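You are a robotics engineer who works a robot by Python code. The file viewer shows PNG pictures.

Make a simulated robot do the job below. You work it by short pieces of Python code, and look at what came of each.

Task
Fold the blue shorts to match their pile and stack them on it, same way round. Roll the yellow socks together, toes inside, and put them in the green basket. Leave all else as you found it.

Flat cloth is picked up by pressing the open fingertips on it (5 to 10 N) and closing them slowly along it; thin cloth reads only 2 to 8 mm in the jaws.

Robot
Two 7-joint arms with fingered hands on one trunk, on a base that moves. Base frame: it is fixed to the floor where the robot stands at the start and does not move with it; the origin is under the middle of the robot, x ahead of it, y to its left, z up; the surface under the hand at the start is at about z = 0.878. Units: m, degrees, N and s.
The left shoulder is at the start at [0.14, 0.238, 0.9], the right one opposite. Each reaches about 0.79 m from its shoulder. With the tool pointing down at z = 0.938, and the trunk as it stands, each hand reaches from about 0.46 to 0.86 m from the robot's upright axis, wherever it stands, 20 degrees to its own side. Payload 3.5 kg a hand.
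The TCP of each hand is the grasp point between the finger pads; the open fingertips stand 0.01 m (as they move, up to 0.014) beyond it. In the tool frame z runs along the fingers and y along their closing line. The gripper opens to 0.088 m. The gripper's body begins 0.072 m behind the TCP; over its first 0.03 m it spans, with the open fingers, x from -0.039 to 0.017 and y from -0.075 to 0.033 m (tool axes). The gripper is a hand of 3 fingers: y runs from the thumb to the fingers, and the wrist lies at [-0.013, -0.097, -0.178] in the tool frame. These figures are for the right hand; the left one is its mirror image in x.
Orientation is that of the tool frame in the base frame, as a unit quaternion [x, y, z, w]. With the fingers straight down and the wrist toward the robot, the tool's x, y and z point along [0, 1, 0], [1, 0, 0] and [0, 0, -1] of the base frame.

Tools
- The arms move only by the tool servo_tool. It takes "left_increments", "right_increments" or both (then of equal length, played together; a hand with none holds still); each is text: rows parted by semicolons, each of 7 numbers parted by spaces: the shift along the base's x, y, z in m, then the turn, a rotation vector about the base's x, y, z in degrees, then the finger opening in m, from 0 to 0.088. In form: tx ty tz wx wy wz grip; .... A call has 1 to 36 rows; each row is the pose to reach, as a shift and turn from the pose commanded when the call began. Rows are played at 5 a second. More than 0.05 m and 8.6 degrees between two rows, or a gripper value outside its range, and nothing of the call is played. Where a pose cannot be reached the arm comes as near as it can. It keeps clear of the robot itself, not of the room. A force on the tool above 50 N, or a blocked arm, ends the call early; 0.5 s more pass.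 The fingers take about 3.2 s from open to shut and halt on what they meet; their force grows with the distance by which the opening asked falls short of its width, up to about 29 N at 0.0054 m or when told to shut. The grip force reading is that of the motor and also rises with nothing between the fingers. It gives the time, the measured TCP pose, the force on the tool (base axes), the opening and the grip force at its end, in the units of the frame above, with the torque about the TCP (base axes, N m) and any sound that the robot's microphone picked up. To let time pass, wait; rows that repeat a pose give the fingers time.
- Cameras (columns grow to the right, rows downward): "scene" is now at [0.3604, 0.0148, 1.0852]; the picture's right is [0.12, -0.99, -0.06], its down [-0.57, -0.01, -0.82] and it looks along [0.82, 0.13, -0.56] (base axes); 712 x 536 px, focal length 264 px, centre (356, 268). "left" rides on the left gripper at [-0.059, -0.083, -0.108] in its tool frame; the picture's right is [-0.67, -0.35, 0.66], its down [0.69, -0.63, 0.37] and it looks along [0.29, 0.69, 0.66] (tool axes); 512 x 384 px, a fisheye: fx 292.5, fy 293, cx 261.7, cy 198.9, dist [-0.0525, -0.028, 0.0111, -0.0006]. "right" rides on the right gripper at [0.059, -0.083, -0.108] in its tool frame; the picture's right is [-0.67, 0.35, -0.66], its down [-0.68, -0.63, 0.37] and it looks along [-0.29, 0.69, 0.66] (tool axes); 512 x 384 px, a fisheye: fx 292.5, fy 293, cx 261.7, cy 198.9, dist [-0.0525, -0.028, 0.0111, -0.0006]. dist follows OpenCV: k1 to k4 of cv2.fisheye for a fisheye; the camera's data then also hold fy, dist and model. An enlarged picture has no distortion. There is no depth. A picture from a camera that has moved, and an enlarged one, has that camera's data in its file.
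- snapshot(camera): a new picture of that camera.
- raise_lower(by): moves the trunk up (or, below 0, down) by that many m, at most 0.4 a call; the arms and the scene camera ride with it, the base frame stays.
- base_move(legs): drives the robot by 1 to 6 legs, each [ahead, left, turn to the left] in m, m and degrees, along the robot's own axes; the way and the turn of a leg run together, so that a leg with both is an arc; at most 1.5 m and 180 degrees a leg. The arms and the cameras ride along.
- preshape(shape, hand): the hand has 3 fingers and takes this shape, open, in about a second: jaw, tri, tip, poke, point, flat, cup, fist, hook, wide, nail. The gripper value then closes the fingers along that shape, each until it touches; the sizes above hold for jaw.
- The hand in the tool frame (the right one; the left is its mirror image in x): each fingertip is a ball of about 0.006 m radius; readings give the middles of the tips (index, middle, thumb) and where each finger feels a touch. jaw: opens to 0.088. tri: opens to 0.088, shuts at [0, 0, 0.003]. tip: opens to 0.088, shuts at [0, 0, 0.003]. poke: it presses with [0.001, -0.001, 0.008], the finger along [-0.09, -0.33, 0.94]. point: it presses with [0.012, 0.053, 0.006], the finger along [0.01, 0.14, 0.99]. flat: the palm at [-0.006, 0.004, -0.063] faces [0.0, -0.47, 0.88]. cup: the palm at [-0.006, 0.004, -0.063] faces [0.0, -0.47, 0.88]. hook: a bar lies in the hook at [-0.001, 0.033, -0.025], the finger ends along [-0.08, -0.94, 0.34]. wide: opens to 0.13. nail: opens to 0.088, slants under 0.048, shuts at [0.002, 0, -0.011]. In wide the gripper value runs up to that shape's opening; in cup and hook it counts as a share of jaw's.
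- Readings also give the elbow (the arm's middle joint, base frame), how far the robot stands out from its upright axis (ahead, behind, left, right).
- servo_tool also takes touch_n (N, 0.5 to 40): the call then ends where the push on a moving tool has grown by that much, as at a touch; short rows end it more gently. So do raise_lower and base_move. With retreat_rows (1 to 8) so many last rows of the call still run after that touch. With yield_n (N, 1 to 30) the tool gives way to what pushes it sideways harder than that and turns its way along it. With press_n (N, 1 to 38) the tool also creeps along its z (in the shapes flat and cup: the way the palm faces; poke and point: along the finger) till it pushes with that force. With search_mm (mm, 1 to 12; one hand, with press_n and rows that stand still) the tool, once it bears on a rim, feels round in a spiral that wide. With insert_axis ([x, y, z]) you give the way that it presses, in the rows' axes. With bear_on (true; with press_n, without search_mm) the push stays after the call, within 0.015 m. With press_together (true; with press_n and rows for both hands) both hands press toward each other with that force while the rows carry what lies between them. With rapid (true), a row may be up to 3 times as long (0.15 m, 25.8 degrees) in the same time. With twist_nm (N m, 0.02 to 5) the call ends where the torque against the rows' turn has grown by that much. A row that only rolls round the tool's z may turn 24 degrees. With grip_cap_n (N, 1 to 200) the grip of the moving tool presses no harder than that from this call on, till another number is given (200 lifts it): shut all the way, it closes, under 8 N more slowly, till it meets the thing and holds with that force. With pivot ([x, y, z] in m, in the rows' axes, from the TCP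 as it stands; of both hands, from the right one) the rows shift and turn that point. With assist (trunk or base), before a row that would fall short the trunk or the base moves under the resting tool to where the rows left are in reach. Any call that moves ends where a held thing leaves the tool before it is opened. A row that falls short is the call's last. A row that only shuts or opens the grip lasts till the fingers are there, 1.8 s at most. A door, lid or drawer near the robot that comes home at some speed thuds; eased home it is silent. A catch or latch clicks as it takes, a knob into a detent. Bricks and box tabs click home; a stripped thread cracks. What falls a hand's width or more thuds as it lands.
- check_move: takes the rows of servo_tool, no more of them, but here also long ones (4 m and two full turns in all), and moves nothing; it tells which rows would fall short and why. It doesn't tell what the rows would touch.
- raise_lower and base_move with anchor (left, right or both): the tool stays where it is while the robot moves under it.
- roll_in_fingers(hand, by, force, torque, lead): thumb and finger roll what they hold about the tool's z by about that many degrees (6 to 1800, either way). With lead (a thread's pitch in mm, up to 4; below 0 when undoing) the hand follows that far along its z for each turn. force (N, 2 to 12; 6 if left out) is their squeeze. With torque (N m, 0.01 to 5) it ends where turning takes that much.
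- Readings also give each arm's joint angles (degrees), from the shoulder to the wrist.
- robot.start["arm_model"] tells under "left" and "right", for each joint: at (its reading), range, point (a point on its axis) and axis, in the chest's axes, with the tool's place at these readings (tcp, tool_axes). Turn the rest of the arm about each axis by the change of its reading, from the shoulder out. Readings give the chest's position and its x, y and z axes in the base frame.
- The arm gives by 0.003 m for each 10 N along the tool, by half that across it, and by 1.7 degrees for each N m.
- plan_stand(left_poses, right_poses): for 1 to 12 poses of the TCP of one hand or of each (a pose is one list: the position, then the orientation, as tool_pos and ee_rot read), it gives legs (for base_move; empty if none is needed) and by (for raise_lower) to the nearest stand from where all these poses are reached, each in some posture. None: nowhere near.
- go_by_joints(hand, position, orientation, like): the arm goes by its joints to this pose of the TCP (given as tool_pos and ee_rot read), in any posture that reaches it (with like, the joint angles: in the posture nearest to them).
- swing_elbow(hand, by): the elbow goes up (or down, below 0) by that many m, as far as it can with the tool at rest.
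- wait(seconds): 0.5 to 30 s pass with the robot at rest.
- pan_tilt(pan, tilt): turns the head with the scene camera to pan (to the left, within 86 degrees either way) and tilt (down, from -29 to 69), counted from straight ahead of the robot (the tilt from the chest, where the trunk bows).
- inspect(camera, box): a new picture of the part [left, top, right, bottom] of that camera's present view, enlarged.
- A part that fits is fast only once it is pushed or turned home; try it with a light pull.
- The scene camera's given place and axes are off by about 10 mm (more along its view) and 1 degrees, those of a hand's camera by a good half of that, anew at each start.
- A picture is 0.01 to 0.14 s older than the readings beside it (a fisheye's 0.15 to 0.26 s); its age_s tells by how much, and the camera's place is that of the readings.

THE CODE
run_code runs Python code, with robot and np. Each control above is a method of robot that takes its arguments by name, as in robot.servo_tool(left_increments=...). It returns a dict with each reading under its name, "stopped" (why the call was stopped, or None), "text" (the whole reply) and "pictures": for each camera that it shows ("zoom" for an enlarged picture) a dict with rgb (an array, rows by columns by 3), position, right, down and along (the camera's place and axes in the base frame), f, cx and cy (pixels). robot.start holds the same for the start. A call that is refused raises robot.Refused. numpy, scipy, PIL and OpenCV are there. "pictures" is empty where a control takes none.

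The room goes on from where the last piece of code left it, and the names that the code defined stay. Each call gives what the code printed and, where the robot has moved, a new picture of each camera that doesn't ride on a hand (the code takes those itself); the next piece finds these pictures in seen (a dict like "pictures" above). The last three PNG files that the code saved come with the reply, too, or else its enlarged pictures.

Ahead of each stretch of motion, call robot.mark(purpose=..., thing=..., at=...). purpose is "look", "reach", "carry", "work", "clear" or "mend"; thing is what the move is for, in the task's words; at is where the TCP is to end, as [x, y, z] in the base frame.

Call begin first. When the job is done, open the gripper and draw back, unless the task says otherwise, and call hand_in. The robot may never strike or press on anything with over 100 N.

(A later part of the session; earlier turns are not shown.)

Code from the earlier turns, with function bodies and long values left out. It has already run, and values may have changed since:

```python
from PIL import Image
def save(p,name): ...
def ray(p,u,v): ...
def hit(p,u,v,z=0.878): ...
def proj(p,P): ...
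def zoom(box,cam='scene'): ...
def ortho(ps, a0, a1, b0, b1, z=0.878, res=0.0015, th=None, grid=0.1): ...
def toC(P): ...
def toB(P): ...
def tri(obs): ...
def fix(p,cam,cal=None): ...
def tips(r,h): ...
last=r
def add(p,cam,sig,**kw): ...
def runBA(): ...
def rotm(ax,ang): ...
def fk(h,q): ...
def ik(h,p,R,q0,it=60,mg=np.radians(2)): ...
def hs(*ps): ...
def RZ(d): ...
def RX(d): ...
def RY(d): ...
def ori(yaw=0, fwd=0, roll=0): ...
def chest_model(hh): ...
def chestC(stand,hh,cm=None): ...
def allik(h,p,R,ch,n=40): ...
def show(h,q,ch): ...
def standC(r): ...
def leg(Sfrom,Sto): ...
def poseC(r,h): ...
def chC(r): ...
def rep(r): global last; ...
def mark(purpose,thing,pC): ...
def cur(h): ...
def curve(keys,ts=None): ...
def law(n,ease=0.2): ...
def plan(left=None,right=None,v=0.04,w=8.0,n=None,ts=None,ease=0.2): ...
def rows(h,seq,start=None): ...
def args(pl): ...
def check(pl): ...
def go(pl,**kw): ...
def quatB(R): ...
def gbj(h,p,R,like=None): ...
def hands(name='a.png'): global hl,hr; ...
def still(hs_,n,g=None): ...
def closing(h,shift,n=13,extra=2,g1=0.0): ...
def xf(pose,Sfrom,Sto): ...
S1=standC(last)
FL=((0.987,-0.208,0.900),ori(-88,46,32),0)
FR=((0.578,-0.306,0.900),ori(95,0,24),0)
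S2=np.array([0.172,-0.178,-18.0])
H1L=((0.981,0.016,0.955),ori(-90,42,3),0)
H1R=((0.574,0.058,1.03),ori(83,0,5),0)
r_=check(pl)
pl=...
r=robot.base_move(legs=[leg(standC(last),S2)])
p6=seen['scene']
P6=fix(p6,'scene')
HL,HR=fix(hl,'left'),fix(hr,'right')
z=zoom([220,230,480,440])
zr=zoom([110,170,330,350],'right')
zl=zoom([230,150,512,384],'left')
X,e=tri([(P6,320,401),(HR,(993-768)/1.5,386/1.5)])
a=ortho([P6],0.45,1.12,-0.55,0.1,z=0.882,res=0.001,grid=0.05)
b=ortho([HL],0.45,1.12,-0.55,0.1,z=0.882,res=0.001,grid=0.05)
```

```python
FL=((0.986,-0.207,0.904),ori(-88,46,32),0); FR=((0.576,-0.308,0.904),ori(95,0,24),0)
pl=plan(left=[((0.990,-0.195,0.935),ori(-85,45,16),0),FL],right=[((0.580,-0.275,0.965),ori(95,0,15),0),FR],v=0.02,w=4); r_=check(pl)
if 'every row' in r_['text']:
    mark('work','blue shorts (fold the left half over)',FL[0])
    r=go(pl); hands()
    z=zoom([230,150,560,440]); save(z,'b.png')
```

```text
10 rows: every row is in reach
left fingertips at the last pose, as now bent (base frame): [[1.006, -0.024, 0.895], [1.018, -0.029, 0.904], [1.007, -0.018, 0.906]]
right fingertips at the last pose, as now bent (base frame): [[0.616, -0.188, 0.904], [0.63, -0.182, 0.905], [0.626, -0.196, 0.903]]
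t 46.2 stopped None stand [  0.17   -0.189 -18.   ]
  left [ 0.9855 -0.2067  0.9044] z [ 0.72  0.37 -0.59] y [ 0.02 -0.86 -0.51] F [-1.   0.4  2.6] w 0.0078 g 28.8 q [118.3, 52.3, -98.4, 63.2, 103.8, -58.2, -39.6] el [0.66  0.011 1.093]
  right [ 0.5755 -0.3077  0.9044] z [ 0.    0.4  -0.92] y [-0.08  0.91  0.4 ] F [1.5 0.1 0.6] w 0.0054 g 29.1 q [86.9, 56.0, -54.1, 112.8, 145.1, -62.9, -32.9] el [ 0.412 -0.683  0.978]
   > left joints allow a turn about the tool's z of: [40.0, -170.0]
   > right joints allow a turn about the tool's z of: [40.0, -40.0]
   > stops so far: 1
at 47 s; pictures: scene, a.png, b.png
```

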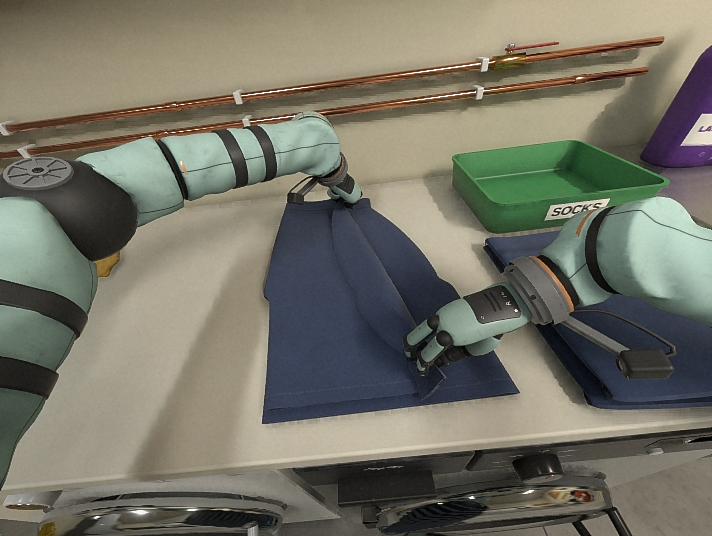

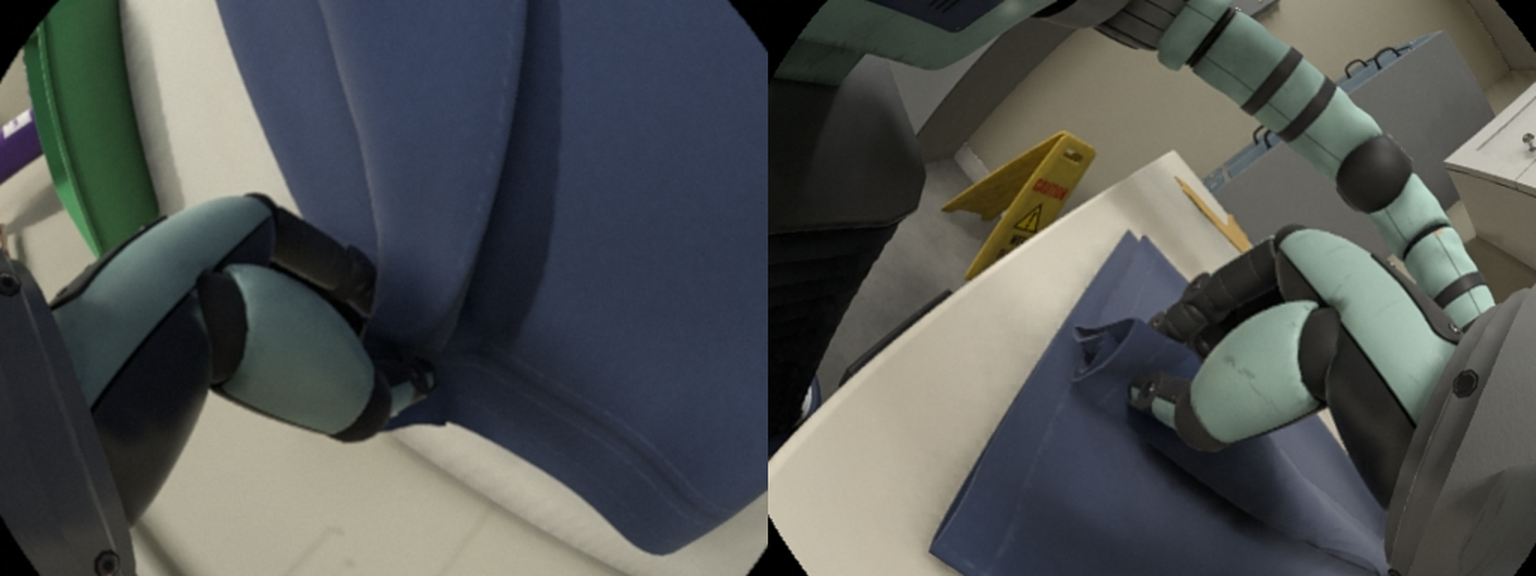

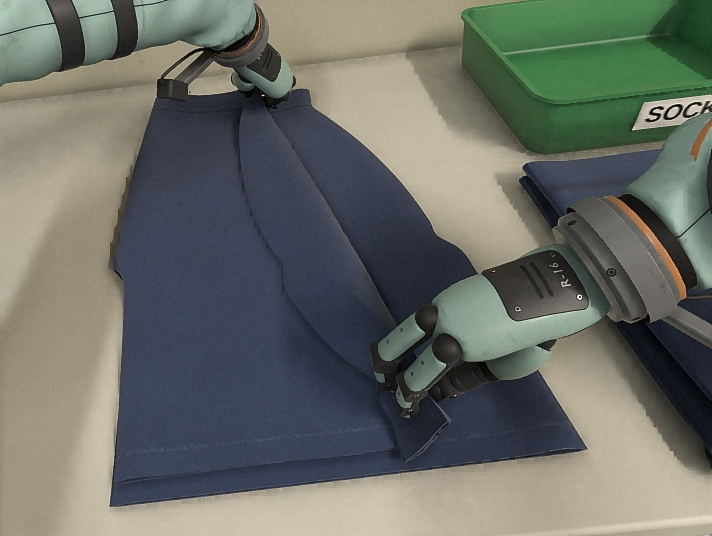

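```python
mark('clear','blue shorts',(0.986,-0.213,0.912))
pl=plan(left=[((0.986,-0.213,0.912),FL[1],0.045)],right=[((0.576,-0.314,0.909),FR[1],0.05)],n=10,ease=0.01)
r=go(pl); hands()
z=zoom([230,150,560,440]); save(z,'b.png')
print(toC(tips(last,'left')),toC(tips(last,'right')))
```

```text
t 49.7 stopped None stand [  0.17   -0.189 -18.   ]
  left [ 0.9856 -0.2131  0.9119] z [ 0.72  0.37 -0.59] y [ 0.03 -0.86 -0.51] F [-1.2  0.1  0.3] w 0.0435 g 0.1 q [118.9, 51.0, -98.0, 61.6, 104.7, -59.7, -39.2] el [0.659 0.004 1.095]
  right [ 0.5756 -0.3146  0.9092] z [-0.    0.41 -0.91] y [-0.08  0.91  0.41] F [ 0.1  0.2 -0.4] w 0.0481 g 0.0 q [86.5, 56.9, -53.1, 112.5, 146.8, -64.1, -33.4] el [ 0.409 -0.687  0.978]
   > left joints allow a turn about the tool's z of: [30.0, -170.0]
   > right joints allow a turn about the tool's z of: [40.0, -40.0]
   > stops so far: 1
[[ 0.9858 -0.2335  0.8922]
 [ 0.9952 -0.2394  0.9015]
 [ 0.9864 -0.187   0.9247]] [[ 0.5676 -0.2863  0.9187]
 [ 0.5822 -0.2855  0.9189]
 [ 0.5786 -0.3426  0.8941]]
at 50 s; pictures: scene, a.png, b.png
```

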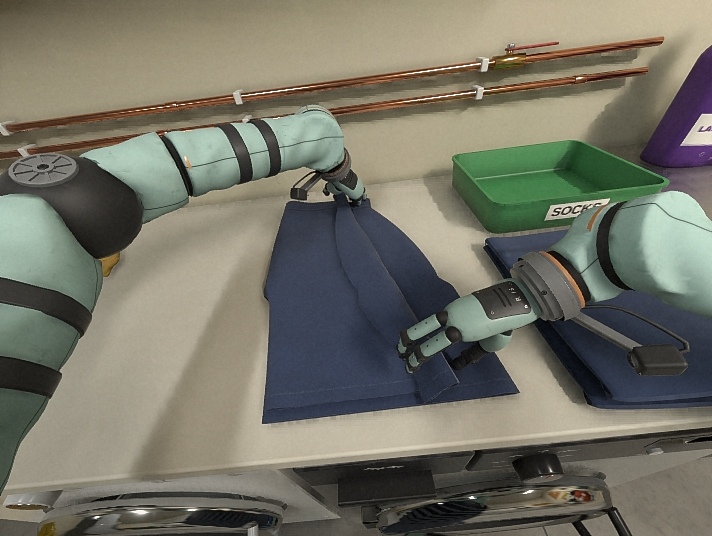

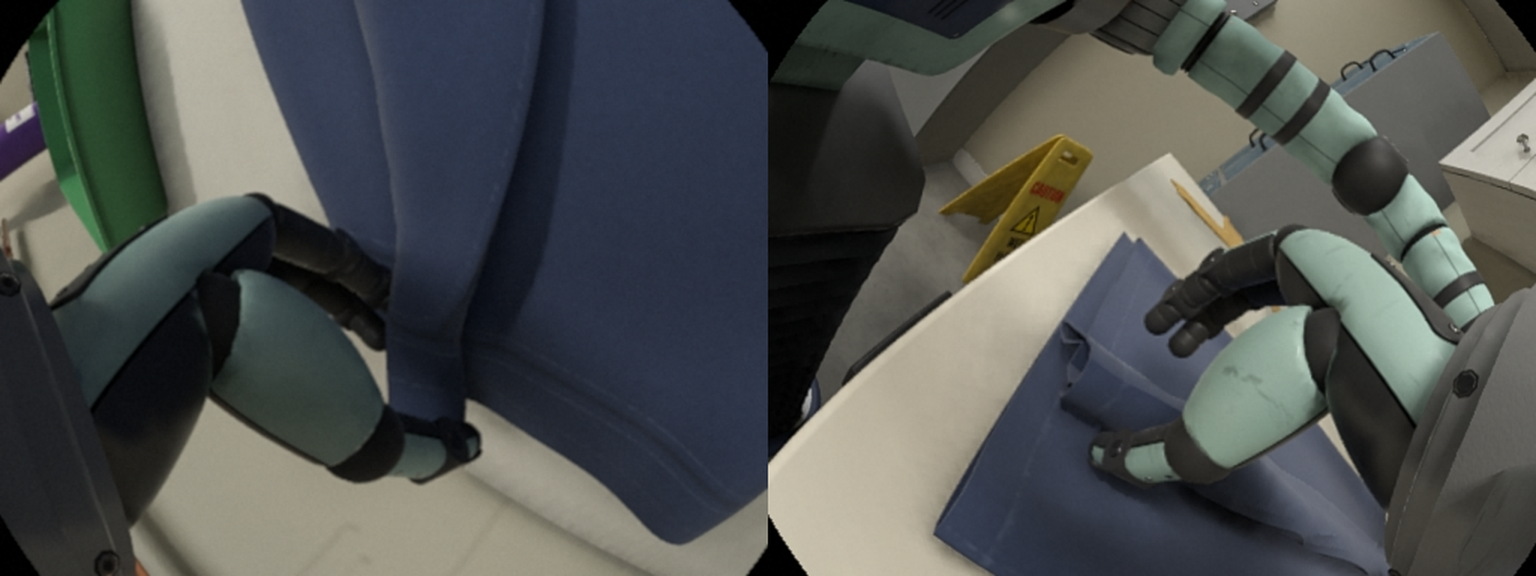

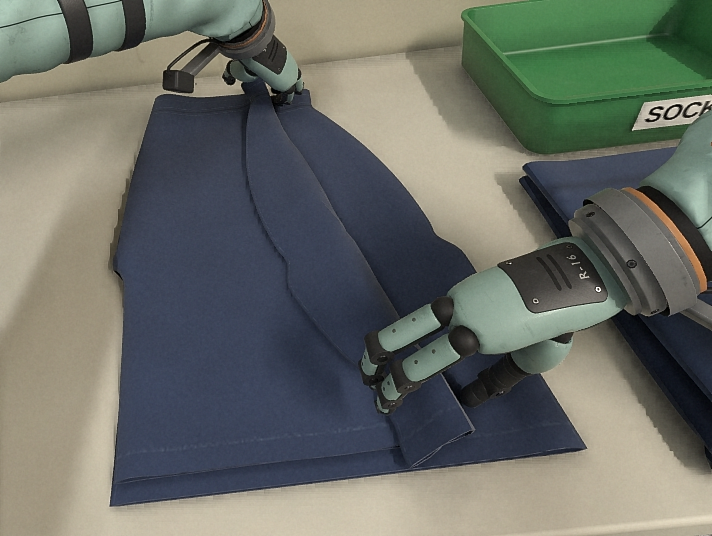

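```python
p7=seen['scene']; P7=fix(p7,'scene'); HL,HR=fix(hl,'left'),fix(hr,'right'); Z=fix(z,'scene')
z2=zoom([310,180,470,340]); zr=zoom([130,170,330,350],'right'); hs(z2,zr).save('b.png')
a=ortho([P7,Z],0.48,1.08,-0.5,0.0,z=0.893,res=0.0008,grid=0.05); b=ortho([HL],0.48,1.08,-0.5,0.0,z=0.893,res=0.0008,grid=0.05)
a=np.clip(a.astype(float)*1.5,0,255).astype(np.uint8); b=np.clip(b.astype(float)*1.5,0,255).astype(np.uint8)
Image.fromarray(np.hstack([a,b])).save('a.png')
```

```text
at 50 s; pictures: b.png, a.png
```

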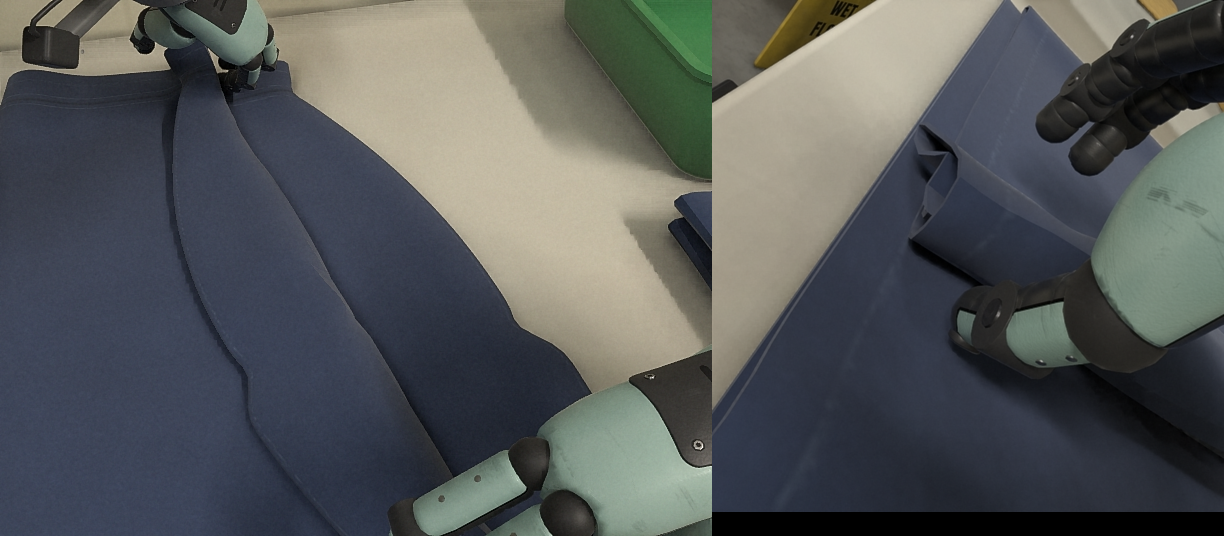

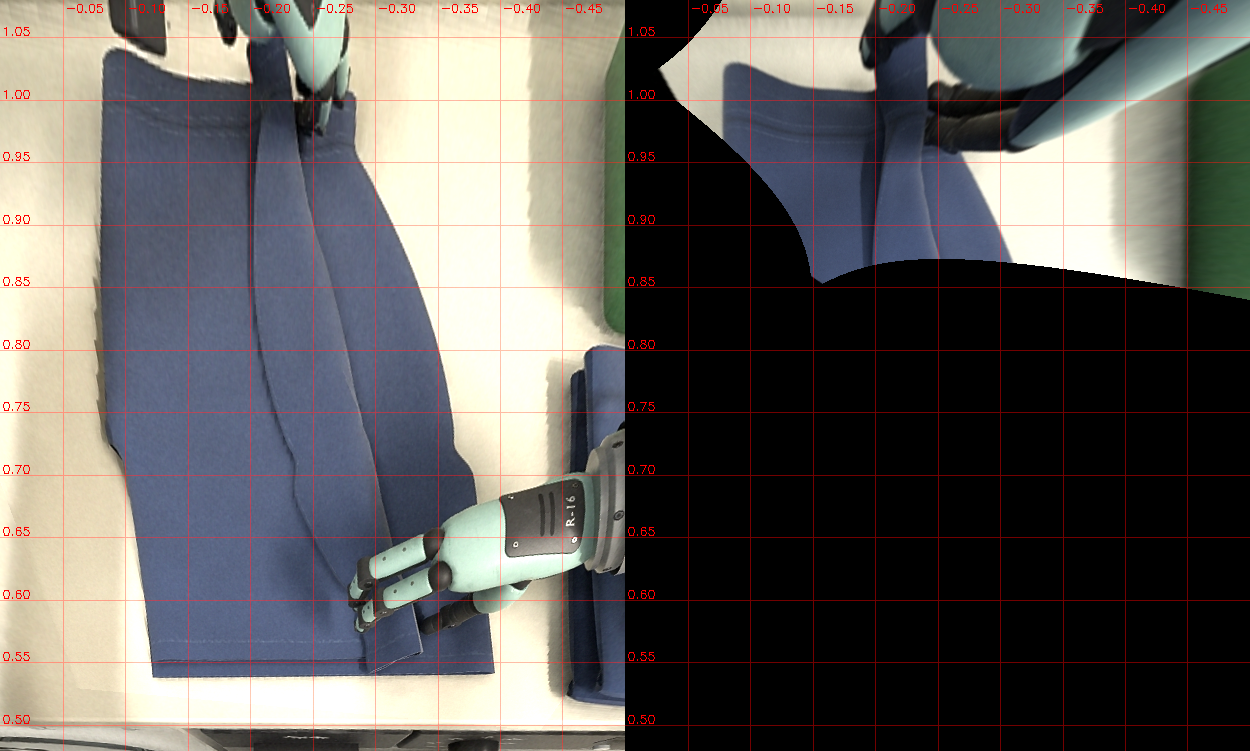

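```python
mark('mend','blue shorts (turned-back seam)',(0.70,-0.262,0.902))
pl=plan(right=[((0.595,-0.312,0.942),ori(96,0,14),0.066),((0.685,-0.266,0.935),ori(98,0,-3),0.085),((0.70,-0.262,0.902),ori(98,0,-6),0.088)],v=0.03); r_=check(pl)
r=go(pl)
swL=[((0.985,-0.26,0.911),ori(-90,44,20),0.047),((0.983,-0.295,0.913),ori(-90,43,14),0.05),((0.978,-0.31,0.935),ori(-90,43,14),0.055)]
swR=[((0.704,-0.325,0.902),ori(98,0,-6),0.088),((0.708,-0.378,0.906),ori(98,0,-7),0.088),((0.712,-0.405,0.935),ori(98,0,-7),0.088)]
pl=plan(left=swL,right=swR,n=12,ts=[0,0.42,0.76,1]); r_=check(pl)
z=zoom([230,150,560,440]); save(z,'b.png'); hands()
```

```text
11 rows: every row is in reach
right fingertips at the last pose, as now bent (base frame): [[0.721, -0.099, 0.895], [0.736, -0.094, 0.895], [0.747, -0.156, 0.902]]
t 52.3 stopped None stand [  0.17   -0.189 -18.   ]
  left [ 0.9861 -0.2126  0.9116] z [ 0.72  0.37 -0.59] y [ 0.03 -0.86 -0.51] F [-1.6 -0.3  1.6] w 0.0437 g 0.0 q [118.8, 51.0, -98.0, 61.4, 104.7, -59.6, -39.3] el [0.659 0.003 1.095]
  right [ 0.7005 -0.2612  0.9016] z [-0.01 -0.1  -0.99] y [-0.15  0.98 -0.1 ] F [-0.3  0.2  0.2] w 0.0829 g 0.0 q [114.2, 27.1, -70.9, 67.8, 147.6, -92.1, -24.7] el [ 0.512 -0.526  1.056]
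   > right joints allow a turn about the tool's z of: [140.0, -30.0]
   > stops so far: 1
12 rows: every row is in reach
left fingertips at the last pose, as now bent (base frame): [[1.023, -0.147, 0.923], [1.033, -0.148, 0.932], [1.015, -0.093, 0.94]]
right fingertips at the last pose, as now bent (base frame): [[0.755, -0.22, 0.927], [0.768, -0.215, 0.925], [0.791, -0.311, 0.94]]
at 52 s; pictures: scene, b.png, a.png
```

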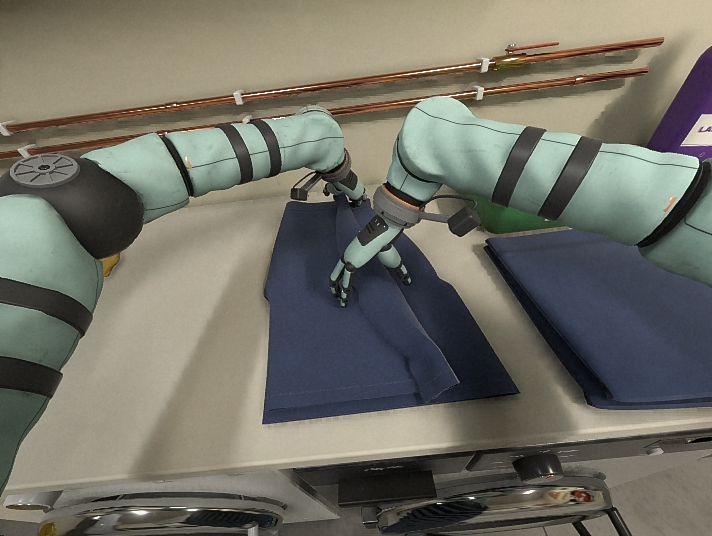

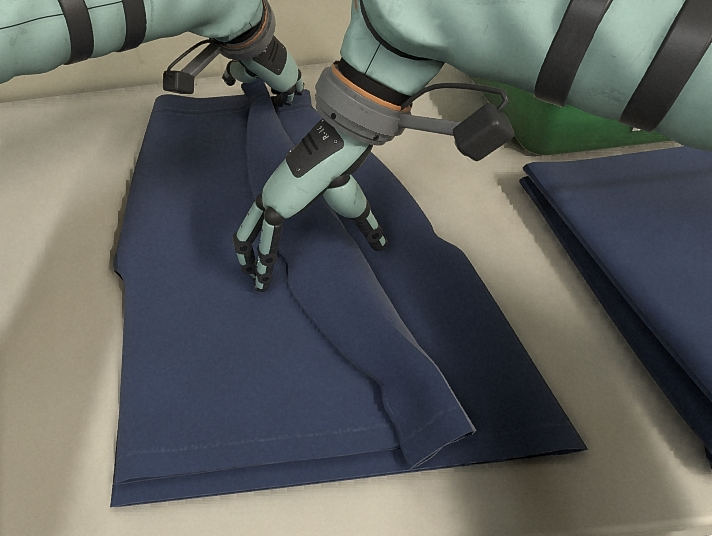

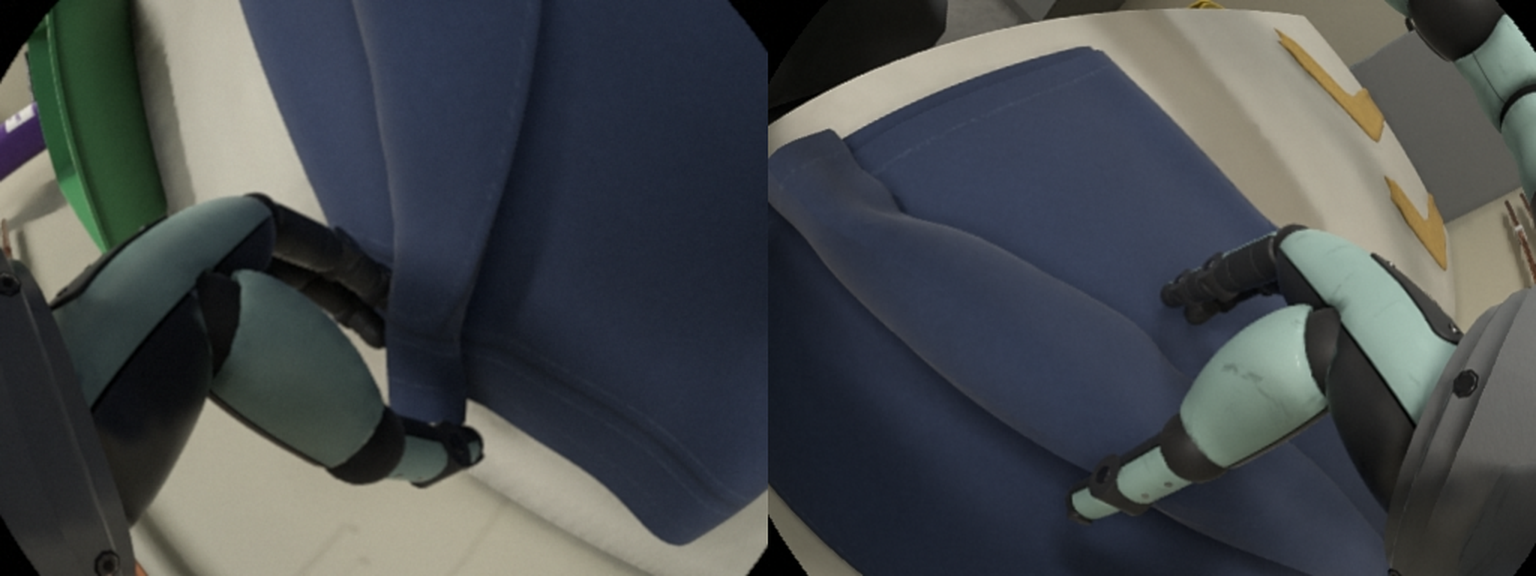

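```python
swL=[((0.986,-0.218,0.9115),ori(-88,46,31),0.045),((0.985,-0.26,0.911),ori(-90,44,20),0.047),((0.983,-0.295,0.913),ori(-90,43,14),0.05),((0.978,-0.31,0.935),ori(-90,43,14),0.055)]
swR=[((0.701,-0.272,0.8985),ori(98,0,-6),0.088),((0.704,-0.328,0.8988),ori(98,0,-6),0.088),((0.708,-0.378,0.905),ori(98,0,-7),0.088),((0.712,-0.405,0.935),ori(98,0,-7),0.088)]
pl=plan(left=swL,right=swR,n=13,ts=[0,0.1,0.46,0.78,1])
mark('mend','blue shorts (turned-back seam)',swR[-1][0])
r=go(pl)
z=zoom([230,150,560,440]); save(z,'b.png'); hands()
```

```text
t 55.4 stopped None stand [  0.17   -0.189 -18.   ]
  left [ 0.9779 -0.3107  0.9352] z [ 0.68  0.17 -0.71] y [-0.   -0.97 -0.24] F [ 1.1 -1.   0.9] w 0.0554 g 0.1 q [118.0, 41.4, -90.7, 49.6, 112.1, -53.7, -41.1] el [ 0.659 -0.046  1.086]
  right [ 0.7126 -0.4055  0.9345] z [ 0.   -0.12 -0.99] y [-0.13  0.98 -0.12] F [ 0.   1.1 -0.9] w 0.0818 g 0.1 q [112.7, 42.4, -69.5, 66.4, 157.2, -106.1, -30.3] el [ 0.479 -0.599  1.07 ]
   > left joints allow a turn about the tool's z of: [20.0, -20.0]
   > right joints allow a turn about the tool's z of: [190.0, -10.0]
   > stops so far: 1
at 56 s; pictures: scene, b.png, a.png
```

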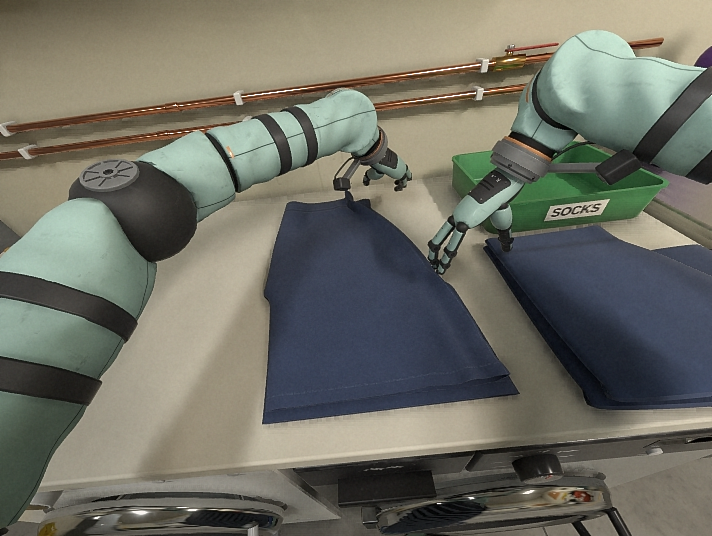

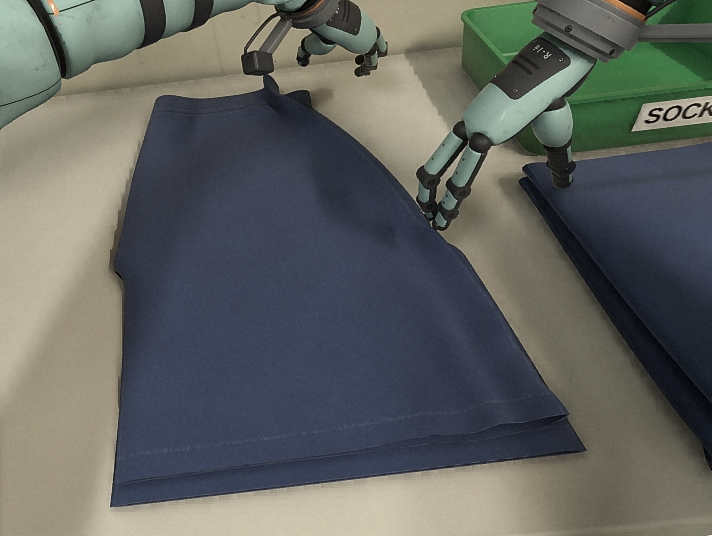

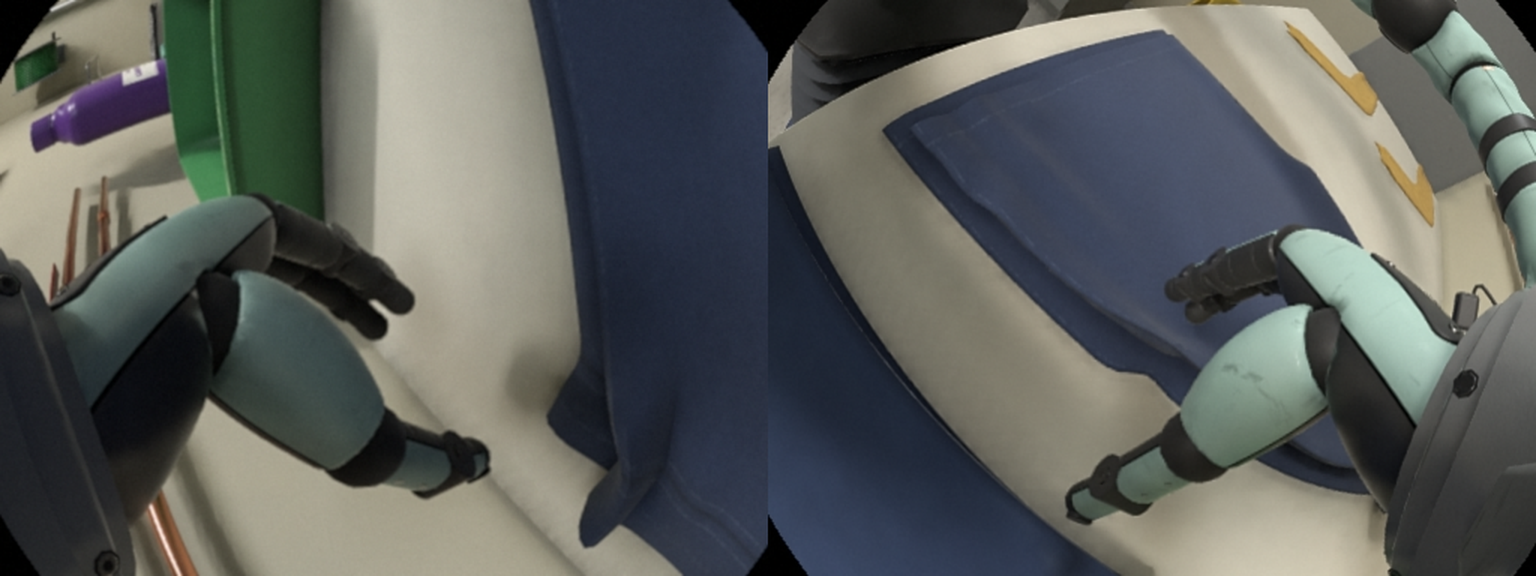

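```python
p8=seen['scene']; P8=fix(p8,'scene'); HL,HR=fix(hl,'left'),fix(hr,'right'); Z=fix(z,'scene')
z2=zoom([275,160,395,250]); zl=zoom([330,230,490,384],'left'); hs(z2,zl).save('b.png')
def bright(a,k=1.5): return np.clip(a.astype(float)*k,0,255).astype(np.uint8)
a=ortho([P8,Z],0.48,1.08,-0.5,0.0,z=0.886,res=0.0008,grid=0.05); b=ortho([HL],0.48,1.08,-0.5,0.0,z=0.886,res=0.0008,grid=0.05); c=ortho([HR],0.48,1.08,-0.5,0.0,z=0.886,res=0.0008,grid=0.05)
Image.fromarray(bright(np.hstack([a,b,c]))).save('a.png')
```

```text
at 58 s; pictures: b.png, a.png
```

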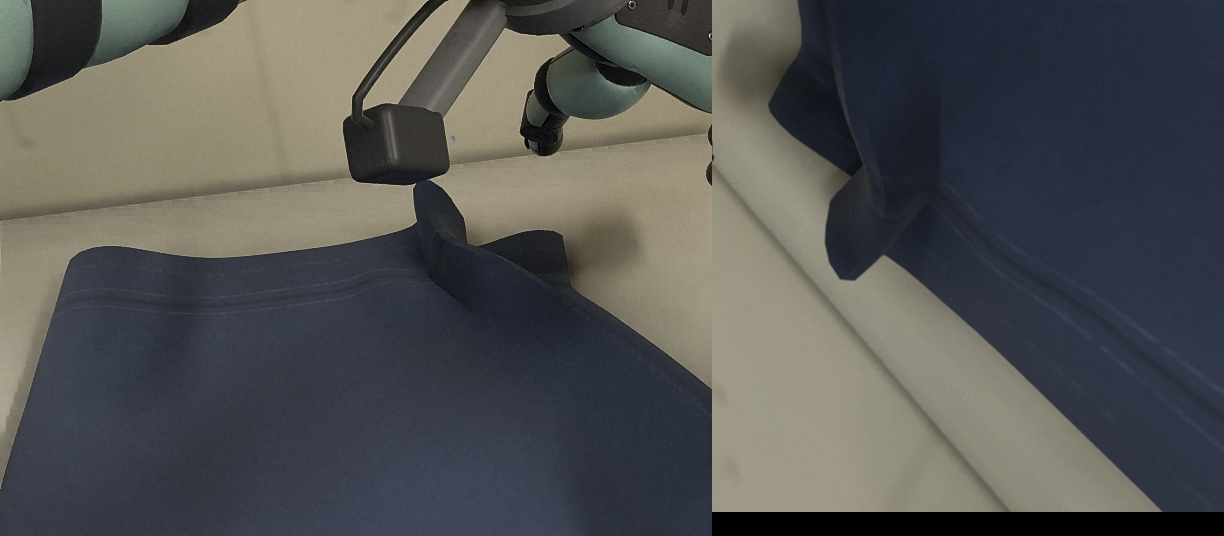

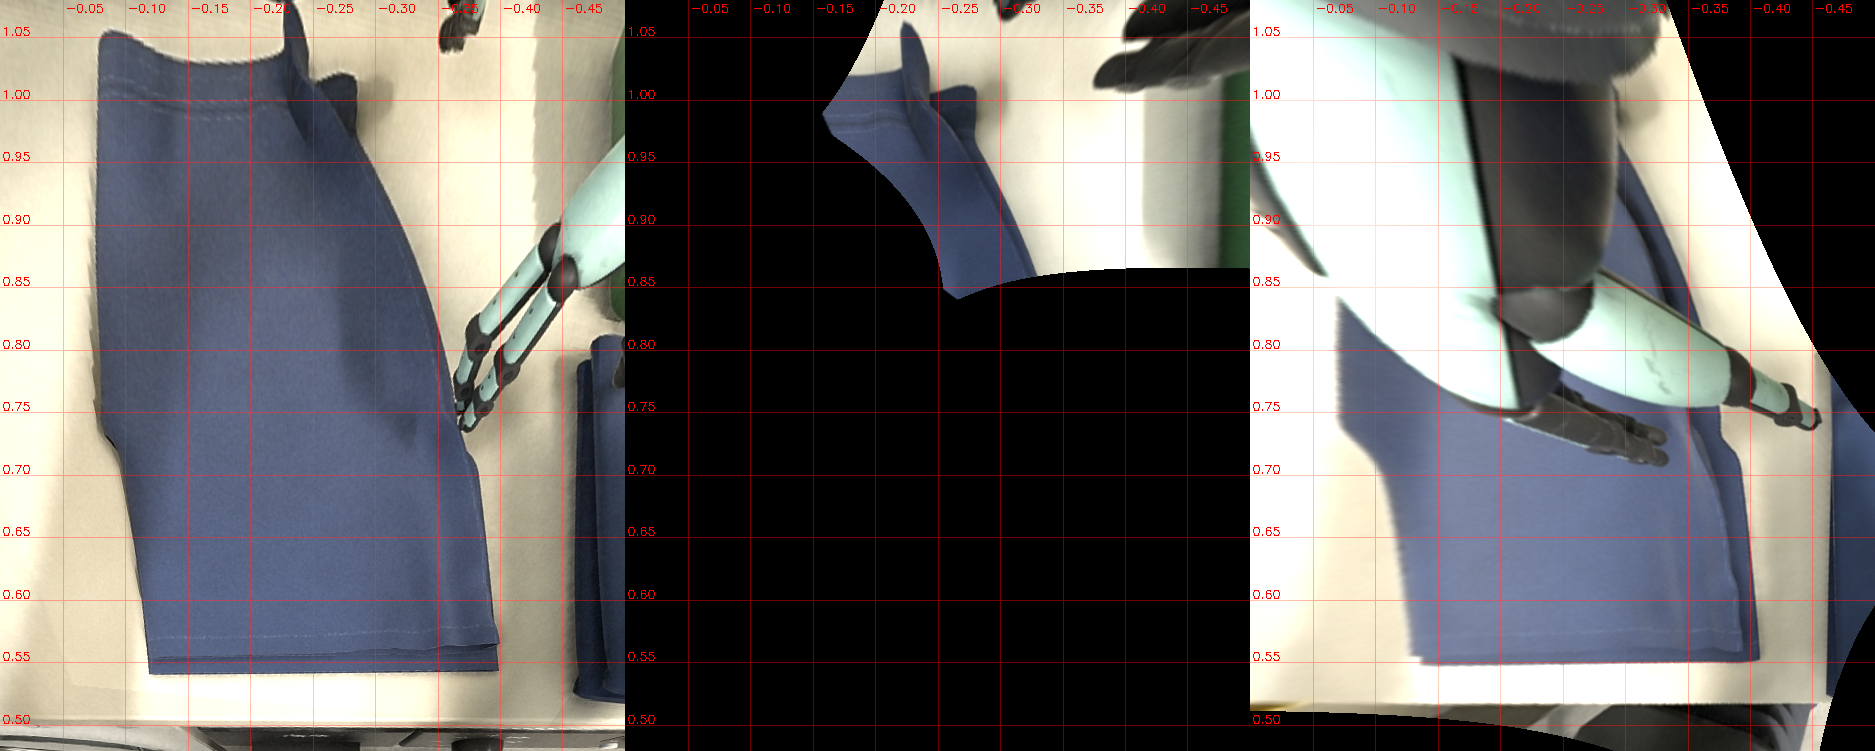

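```python
Z2=fix(z2,'scene'); ZL=fix(zl,'left')
for n,(u1,u2) in dict(tip=((425,181),(136,280)),knee=((463,243),(152,172)),base=((430,277),(226,190)),lowcorner=((560,232),(57,105))).items():
    X,e=tri([(Z2,*u1),(ZL,*u2)]); print(n,toC(X),np.round(e,4))
z3=zoom([275,160,395,250]); hs(z2,z3).save('b.png')
pBL=((0.749,-0.123,0.93),ori(0,0,-5),0.088); pBR=((0.749,-0.318,0.93),ori(8,0,5),0.088)
pl=plan(left=[((0.90,-0.22,0.985),ori(-55,25,5),0.07),pBL],right=[((0.73,-0.37,0.965),ori(55,0,0),0.088),pBR]); r_=check(pl)
```

```text
tip [ 0.9317 -0.2343  0.9567] [0.0009 0.0009]
knee [ 0.9626 -0.2433  0.9154] [0.0017 0.0017]
base [ 0.9619 -0.23    0.904 ] [0.0013 0.0013]
lowcorner [ 1.0056 -0.2818  0.8901] [0.003 0.003]
16 rows: every row is in reach
left fingertips at the last pose, as now bent (base frame): [[0.792, 0.021, 0.927], [0.79, 0.035, 0.927], [0.725, 0.014, 0.927]]
right fingertips at the last pose, as now bent (base frame): [[0.84, -0.15, 0.929], [0.845, -0.163, 0.927], [0.747, -0.188, 0.929]]
at 61 s; pictures: scene, b.png
```

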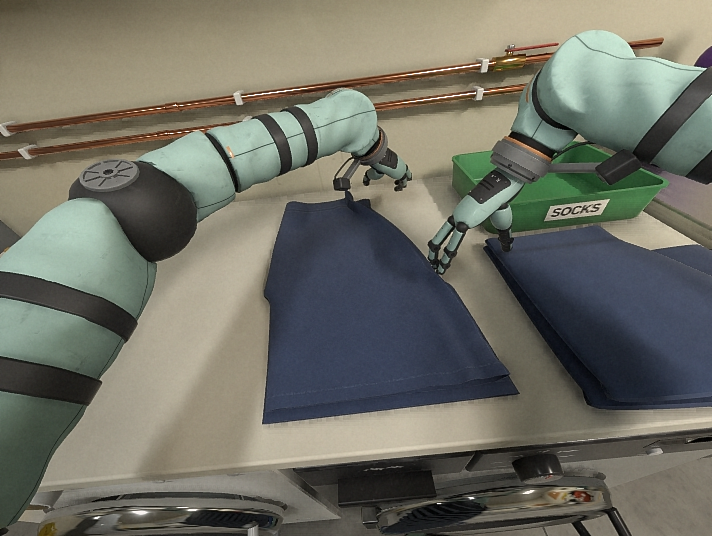

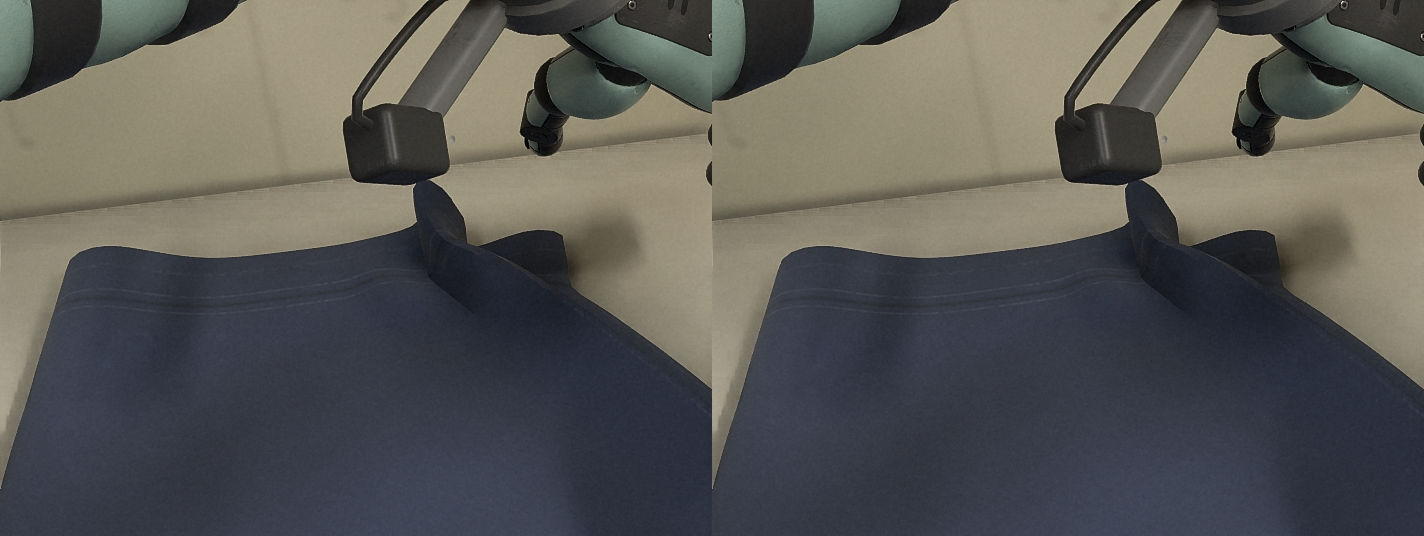

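```python
Rp=ori(-90,37,-8)
def tcp_for(tip_local,R,tip_world): return np.array(tip_world)-R@np.array(tip_local)
thumb=[0.0006,-0.033,0.0015]
k1=(tcp_for(thumb,ori(-90,40,4),(0.985,-0.235,0.965)),ori(-90,40,4),0.055)
k2=(tcp_for(thumb,Rp,(0.996,-0.200,0.935)),Rp,0.055)
k3=(tcp_for(thumb,Rp,(0.997,-0.218,0.907)),Rp,0.055)
k4=(tcp_for(thumb,Rp,(0.997,-0.240,0.893)),Rp,0.055)
pBR1=((0.745,-0.335,0.935),ori(12,0,5),0.088)
pl=plan(left=[k1,k2,k3,k4],right=[((0.73,-0.38,0.96),ori(55,0,0),0.088),pBR1],n=16); r_=check(pl)
if 'every row' in r_['text']:
    mark('mend','blue shorts (raised waist corner)',k4[0])
    r=go(pl); hands(); z3=zoom([275,160,395,250]); save(z3,'b.png'); print(toC(tips(last,'left')))
```

```text
16 rows: every row is in reach
left fingertips at the last pose, as now bent (base frame): [[1.034, -0.114, 0.897], [1.044, -0.111, 0.906], [1.025, -0.047, 0.892]]
right fingertips at the last pose, as now bent (base frame): [[0.838, -0.165, 0.934], [0.843, -0.177, 0.932], [0.748, -0.208, 0.934]]
t 67.0 stopped None stand [  0.17   -0.189 -18.   ]
  left [ 0.9959 -0.2724  0.8985] z [ 0.6  -0.11 -0.79] y [ 0.01 -0.99  0.14] F [-1.3  0.8  2. ] w 0.0559 g 0.1 q [104.2, 51.2, -77.5, 53.9, 123.0, -39.8, -55.4] el [0.668 0.019 1.034]
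  right [ 0.7441 -0.3345  0.9357] z [-0.    0.08 -1.  ] y [0.98 0.21 0.02] F [ 0.1 -0.7  0.7] w 0.0818 g 0.0 q [129.4, 46.7, -92.3, 94.4, 103.8, -60.2, 69.6] el [ 0.458 -0.593  1.143]
   > left joints allow a turn about the tool's z of: [20.0, -10.0]
   > right joints allow a turn about the tool's z of: [90.0, -100.0]
   > stops so far: 1
[[ 0.9955 -0.3067  0.8967]
 [ 1.0047 -0.3049  0.9071]
 [ 0.9976 -0.2372  0.8911]]
at 68 s; pictures: scene, a.png, b.png
```

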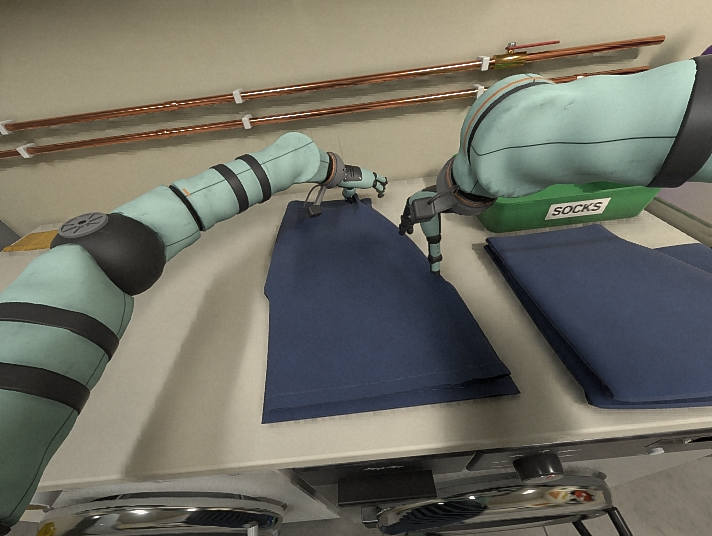

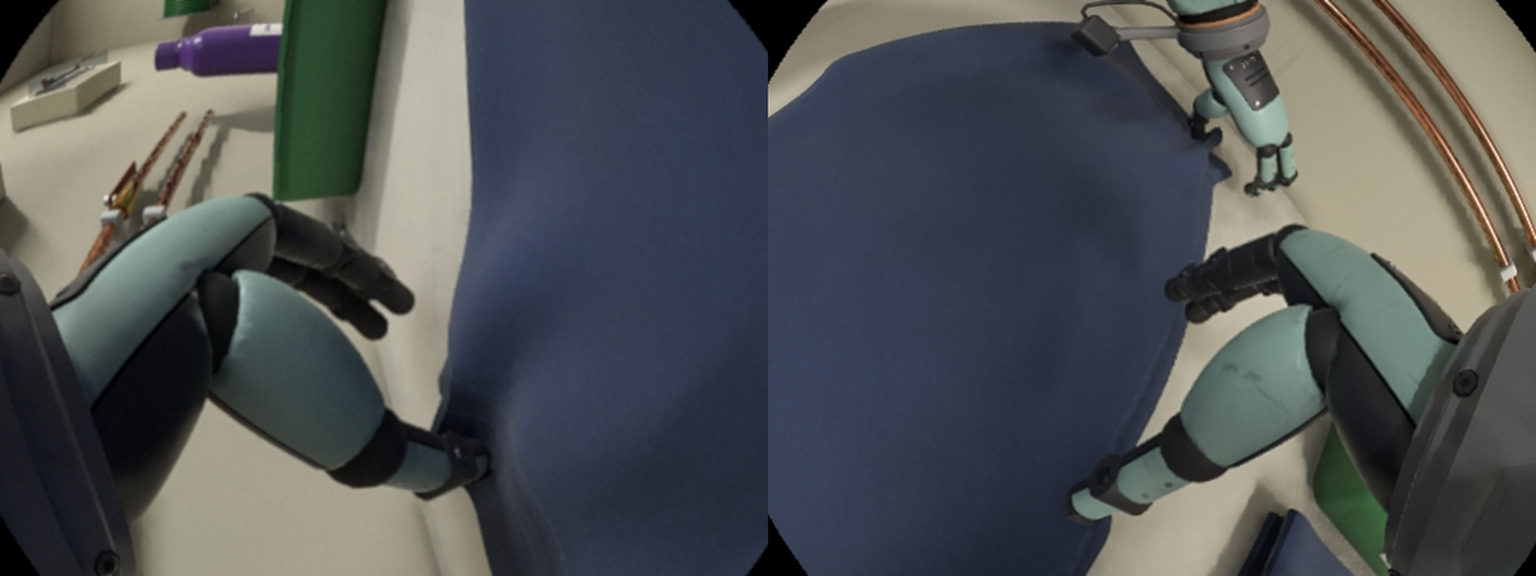

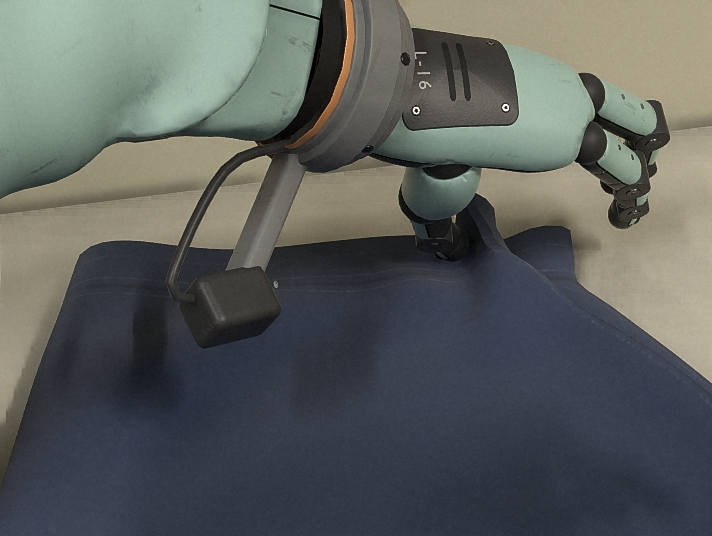

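```python
zr=zoom([265,60,345,130],'right'); z4=zoom([330,180,390,225]); zl=zoom([260,230,370,340],'left')
Image.fromarray(bright(np.array(hs(z4,zr,zl)),1.6)).save('b.png')
```

```text
at 70 s; pictures: b.png
```

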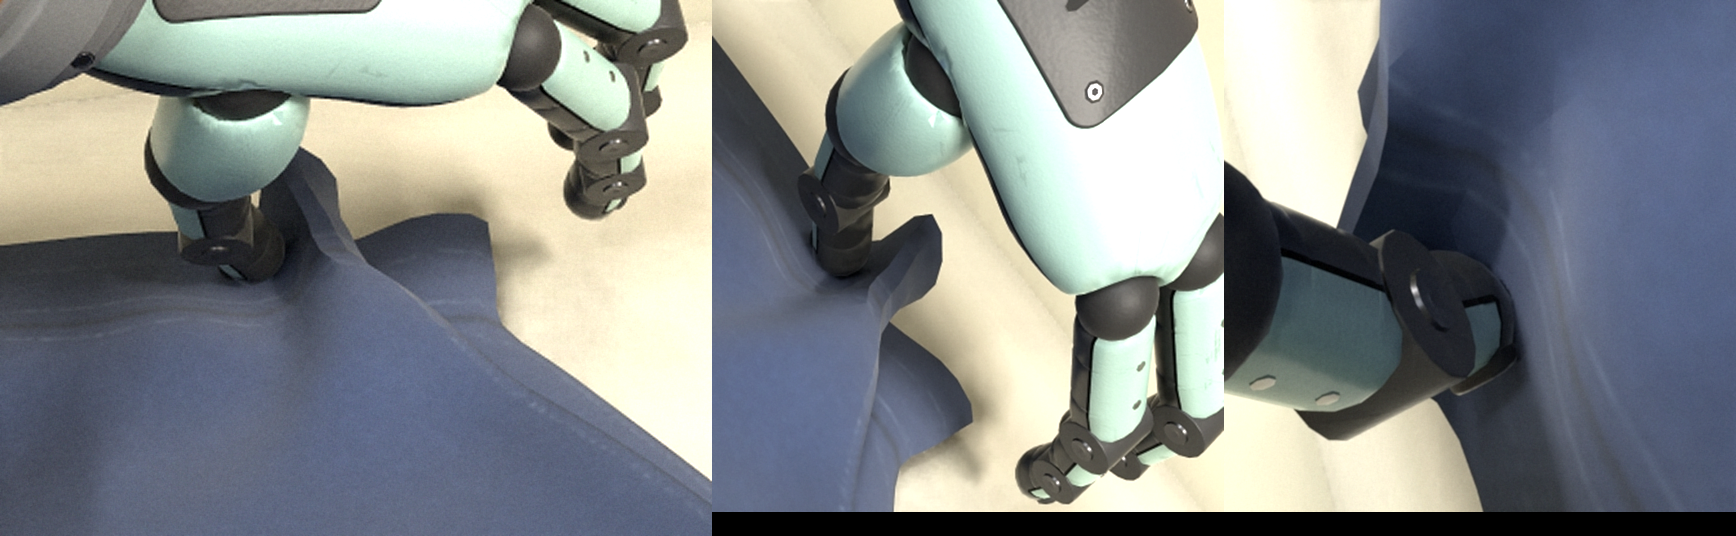

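```python
k1=(tcp_for(thumb,Rp,(1.000,-0.240,0.912)),Rp,0.055)
k2=(tcp_for(thumb,Rp,(1.000,-0.258,0.908)),Rp,0.055)
k3=(tcp_for(thumb,Rp,(0.999,-0.262,0.892)),Rp,0.055)
pl=plan(left=[k1,k2,k3],n=7); r_=check(pl)
mark('mend','blue shorts (raised waist corner)',k3[0])
r=go(pl)
r=go(still(['left'],10),press_n=9,insert_axis=[0,0,-1]); print(toC(tips(last,'left')))
zr=zoom([265,60,345,130],'right'); z4=zoom([330,180,390,225]); zl=zoom([260,230,370,340],'left')
Image.fromarray(bright(np.array(hs(z4,zr,zl)),1.6)).save('b.png')
```

```text
7 rows: every row is in reach
left fingertips at the last pose, as now bent (base frame): [[1.039, -0.135, 0.896], [1.05, -0.132, 0.905], [1.03, -0.069, 0.891]]
t 74.7 stopped None stand [  0.17   -0.189 -18.   ]
  left [ 0.9975 -0.2943  0.897 ] z [ 0.6  -0.11 -0.79] y [-0.   -0.99  0.14] F [-2.9 -1.7  2.8] w 0.0572 g 0.0 q [105.2, 46.9, -78.3, 49.0, 124.7, -40.0, -57.1] el [ 0.669 -0.003  1.034]
  right [ 0.7446 -0.3349  0.9351] z [-0.    0.08 -1.  ] y [0.98 0.21 0.02] F [-0.2 -0.9  0.5] w 0.0818 g 0.1 q [129.1, 46.6, -92.4, 94.3, 103.6, -60.0, 69.4] el [ 0.458 -0.593  1.143]
   > left joints allow a turn about the tool's z of: [20.0, -10.0]
   > stops so far: 1
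t 77.1 stopped None stand [  0.17   -0.189 -18.   ]
  left [ 0.9965 -0.2947  0.8913] z [ 0.6  -0.11 -0.79] y [-0.   -0.99  0.14] F [-2.1 -0.7  8.6] w 0.0564 g 0.0 q [104.4, 46.7, -78.0, 49.1, 124.3, -39.3, -57.5] el [ 0.669 -0.003  1.03 ]
  right [ 0.744  -0.3348  0.9352] z [-0.    0.08 -1.  ] y [0.98 0.21 0.02] F [-0.2 -0.9  0.6] w 0.0818 g 0.0 q [129.0, 46.6, -92.4, 94.2, 103.6, -60.0, 69.3] el [ 0.458 -0.592  1.143]
   > left joints allow a turn about the tool's z of: [20.0, -10.0]
   > stops so far: 1
[[ 0.9958 -0.3289  0.8896]
 [ 1.005  -0.3272  0.9   ]
 [ 0.9998 -0.2609  0.8856]]
at 78 s; pictures: scene, b.png
```

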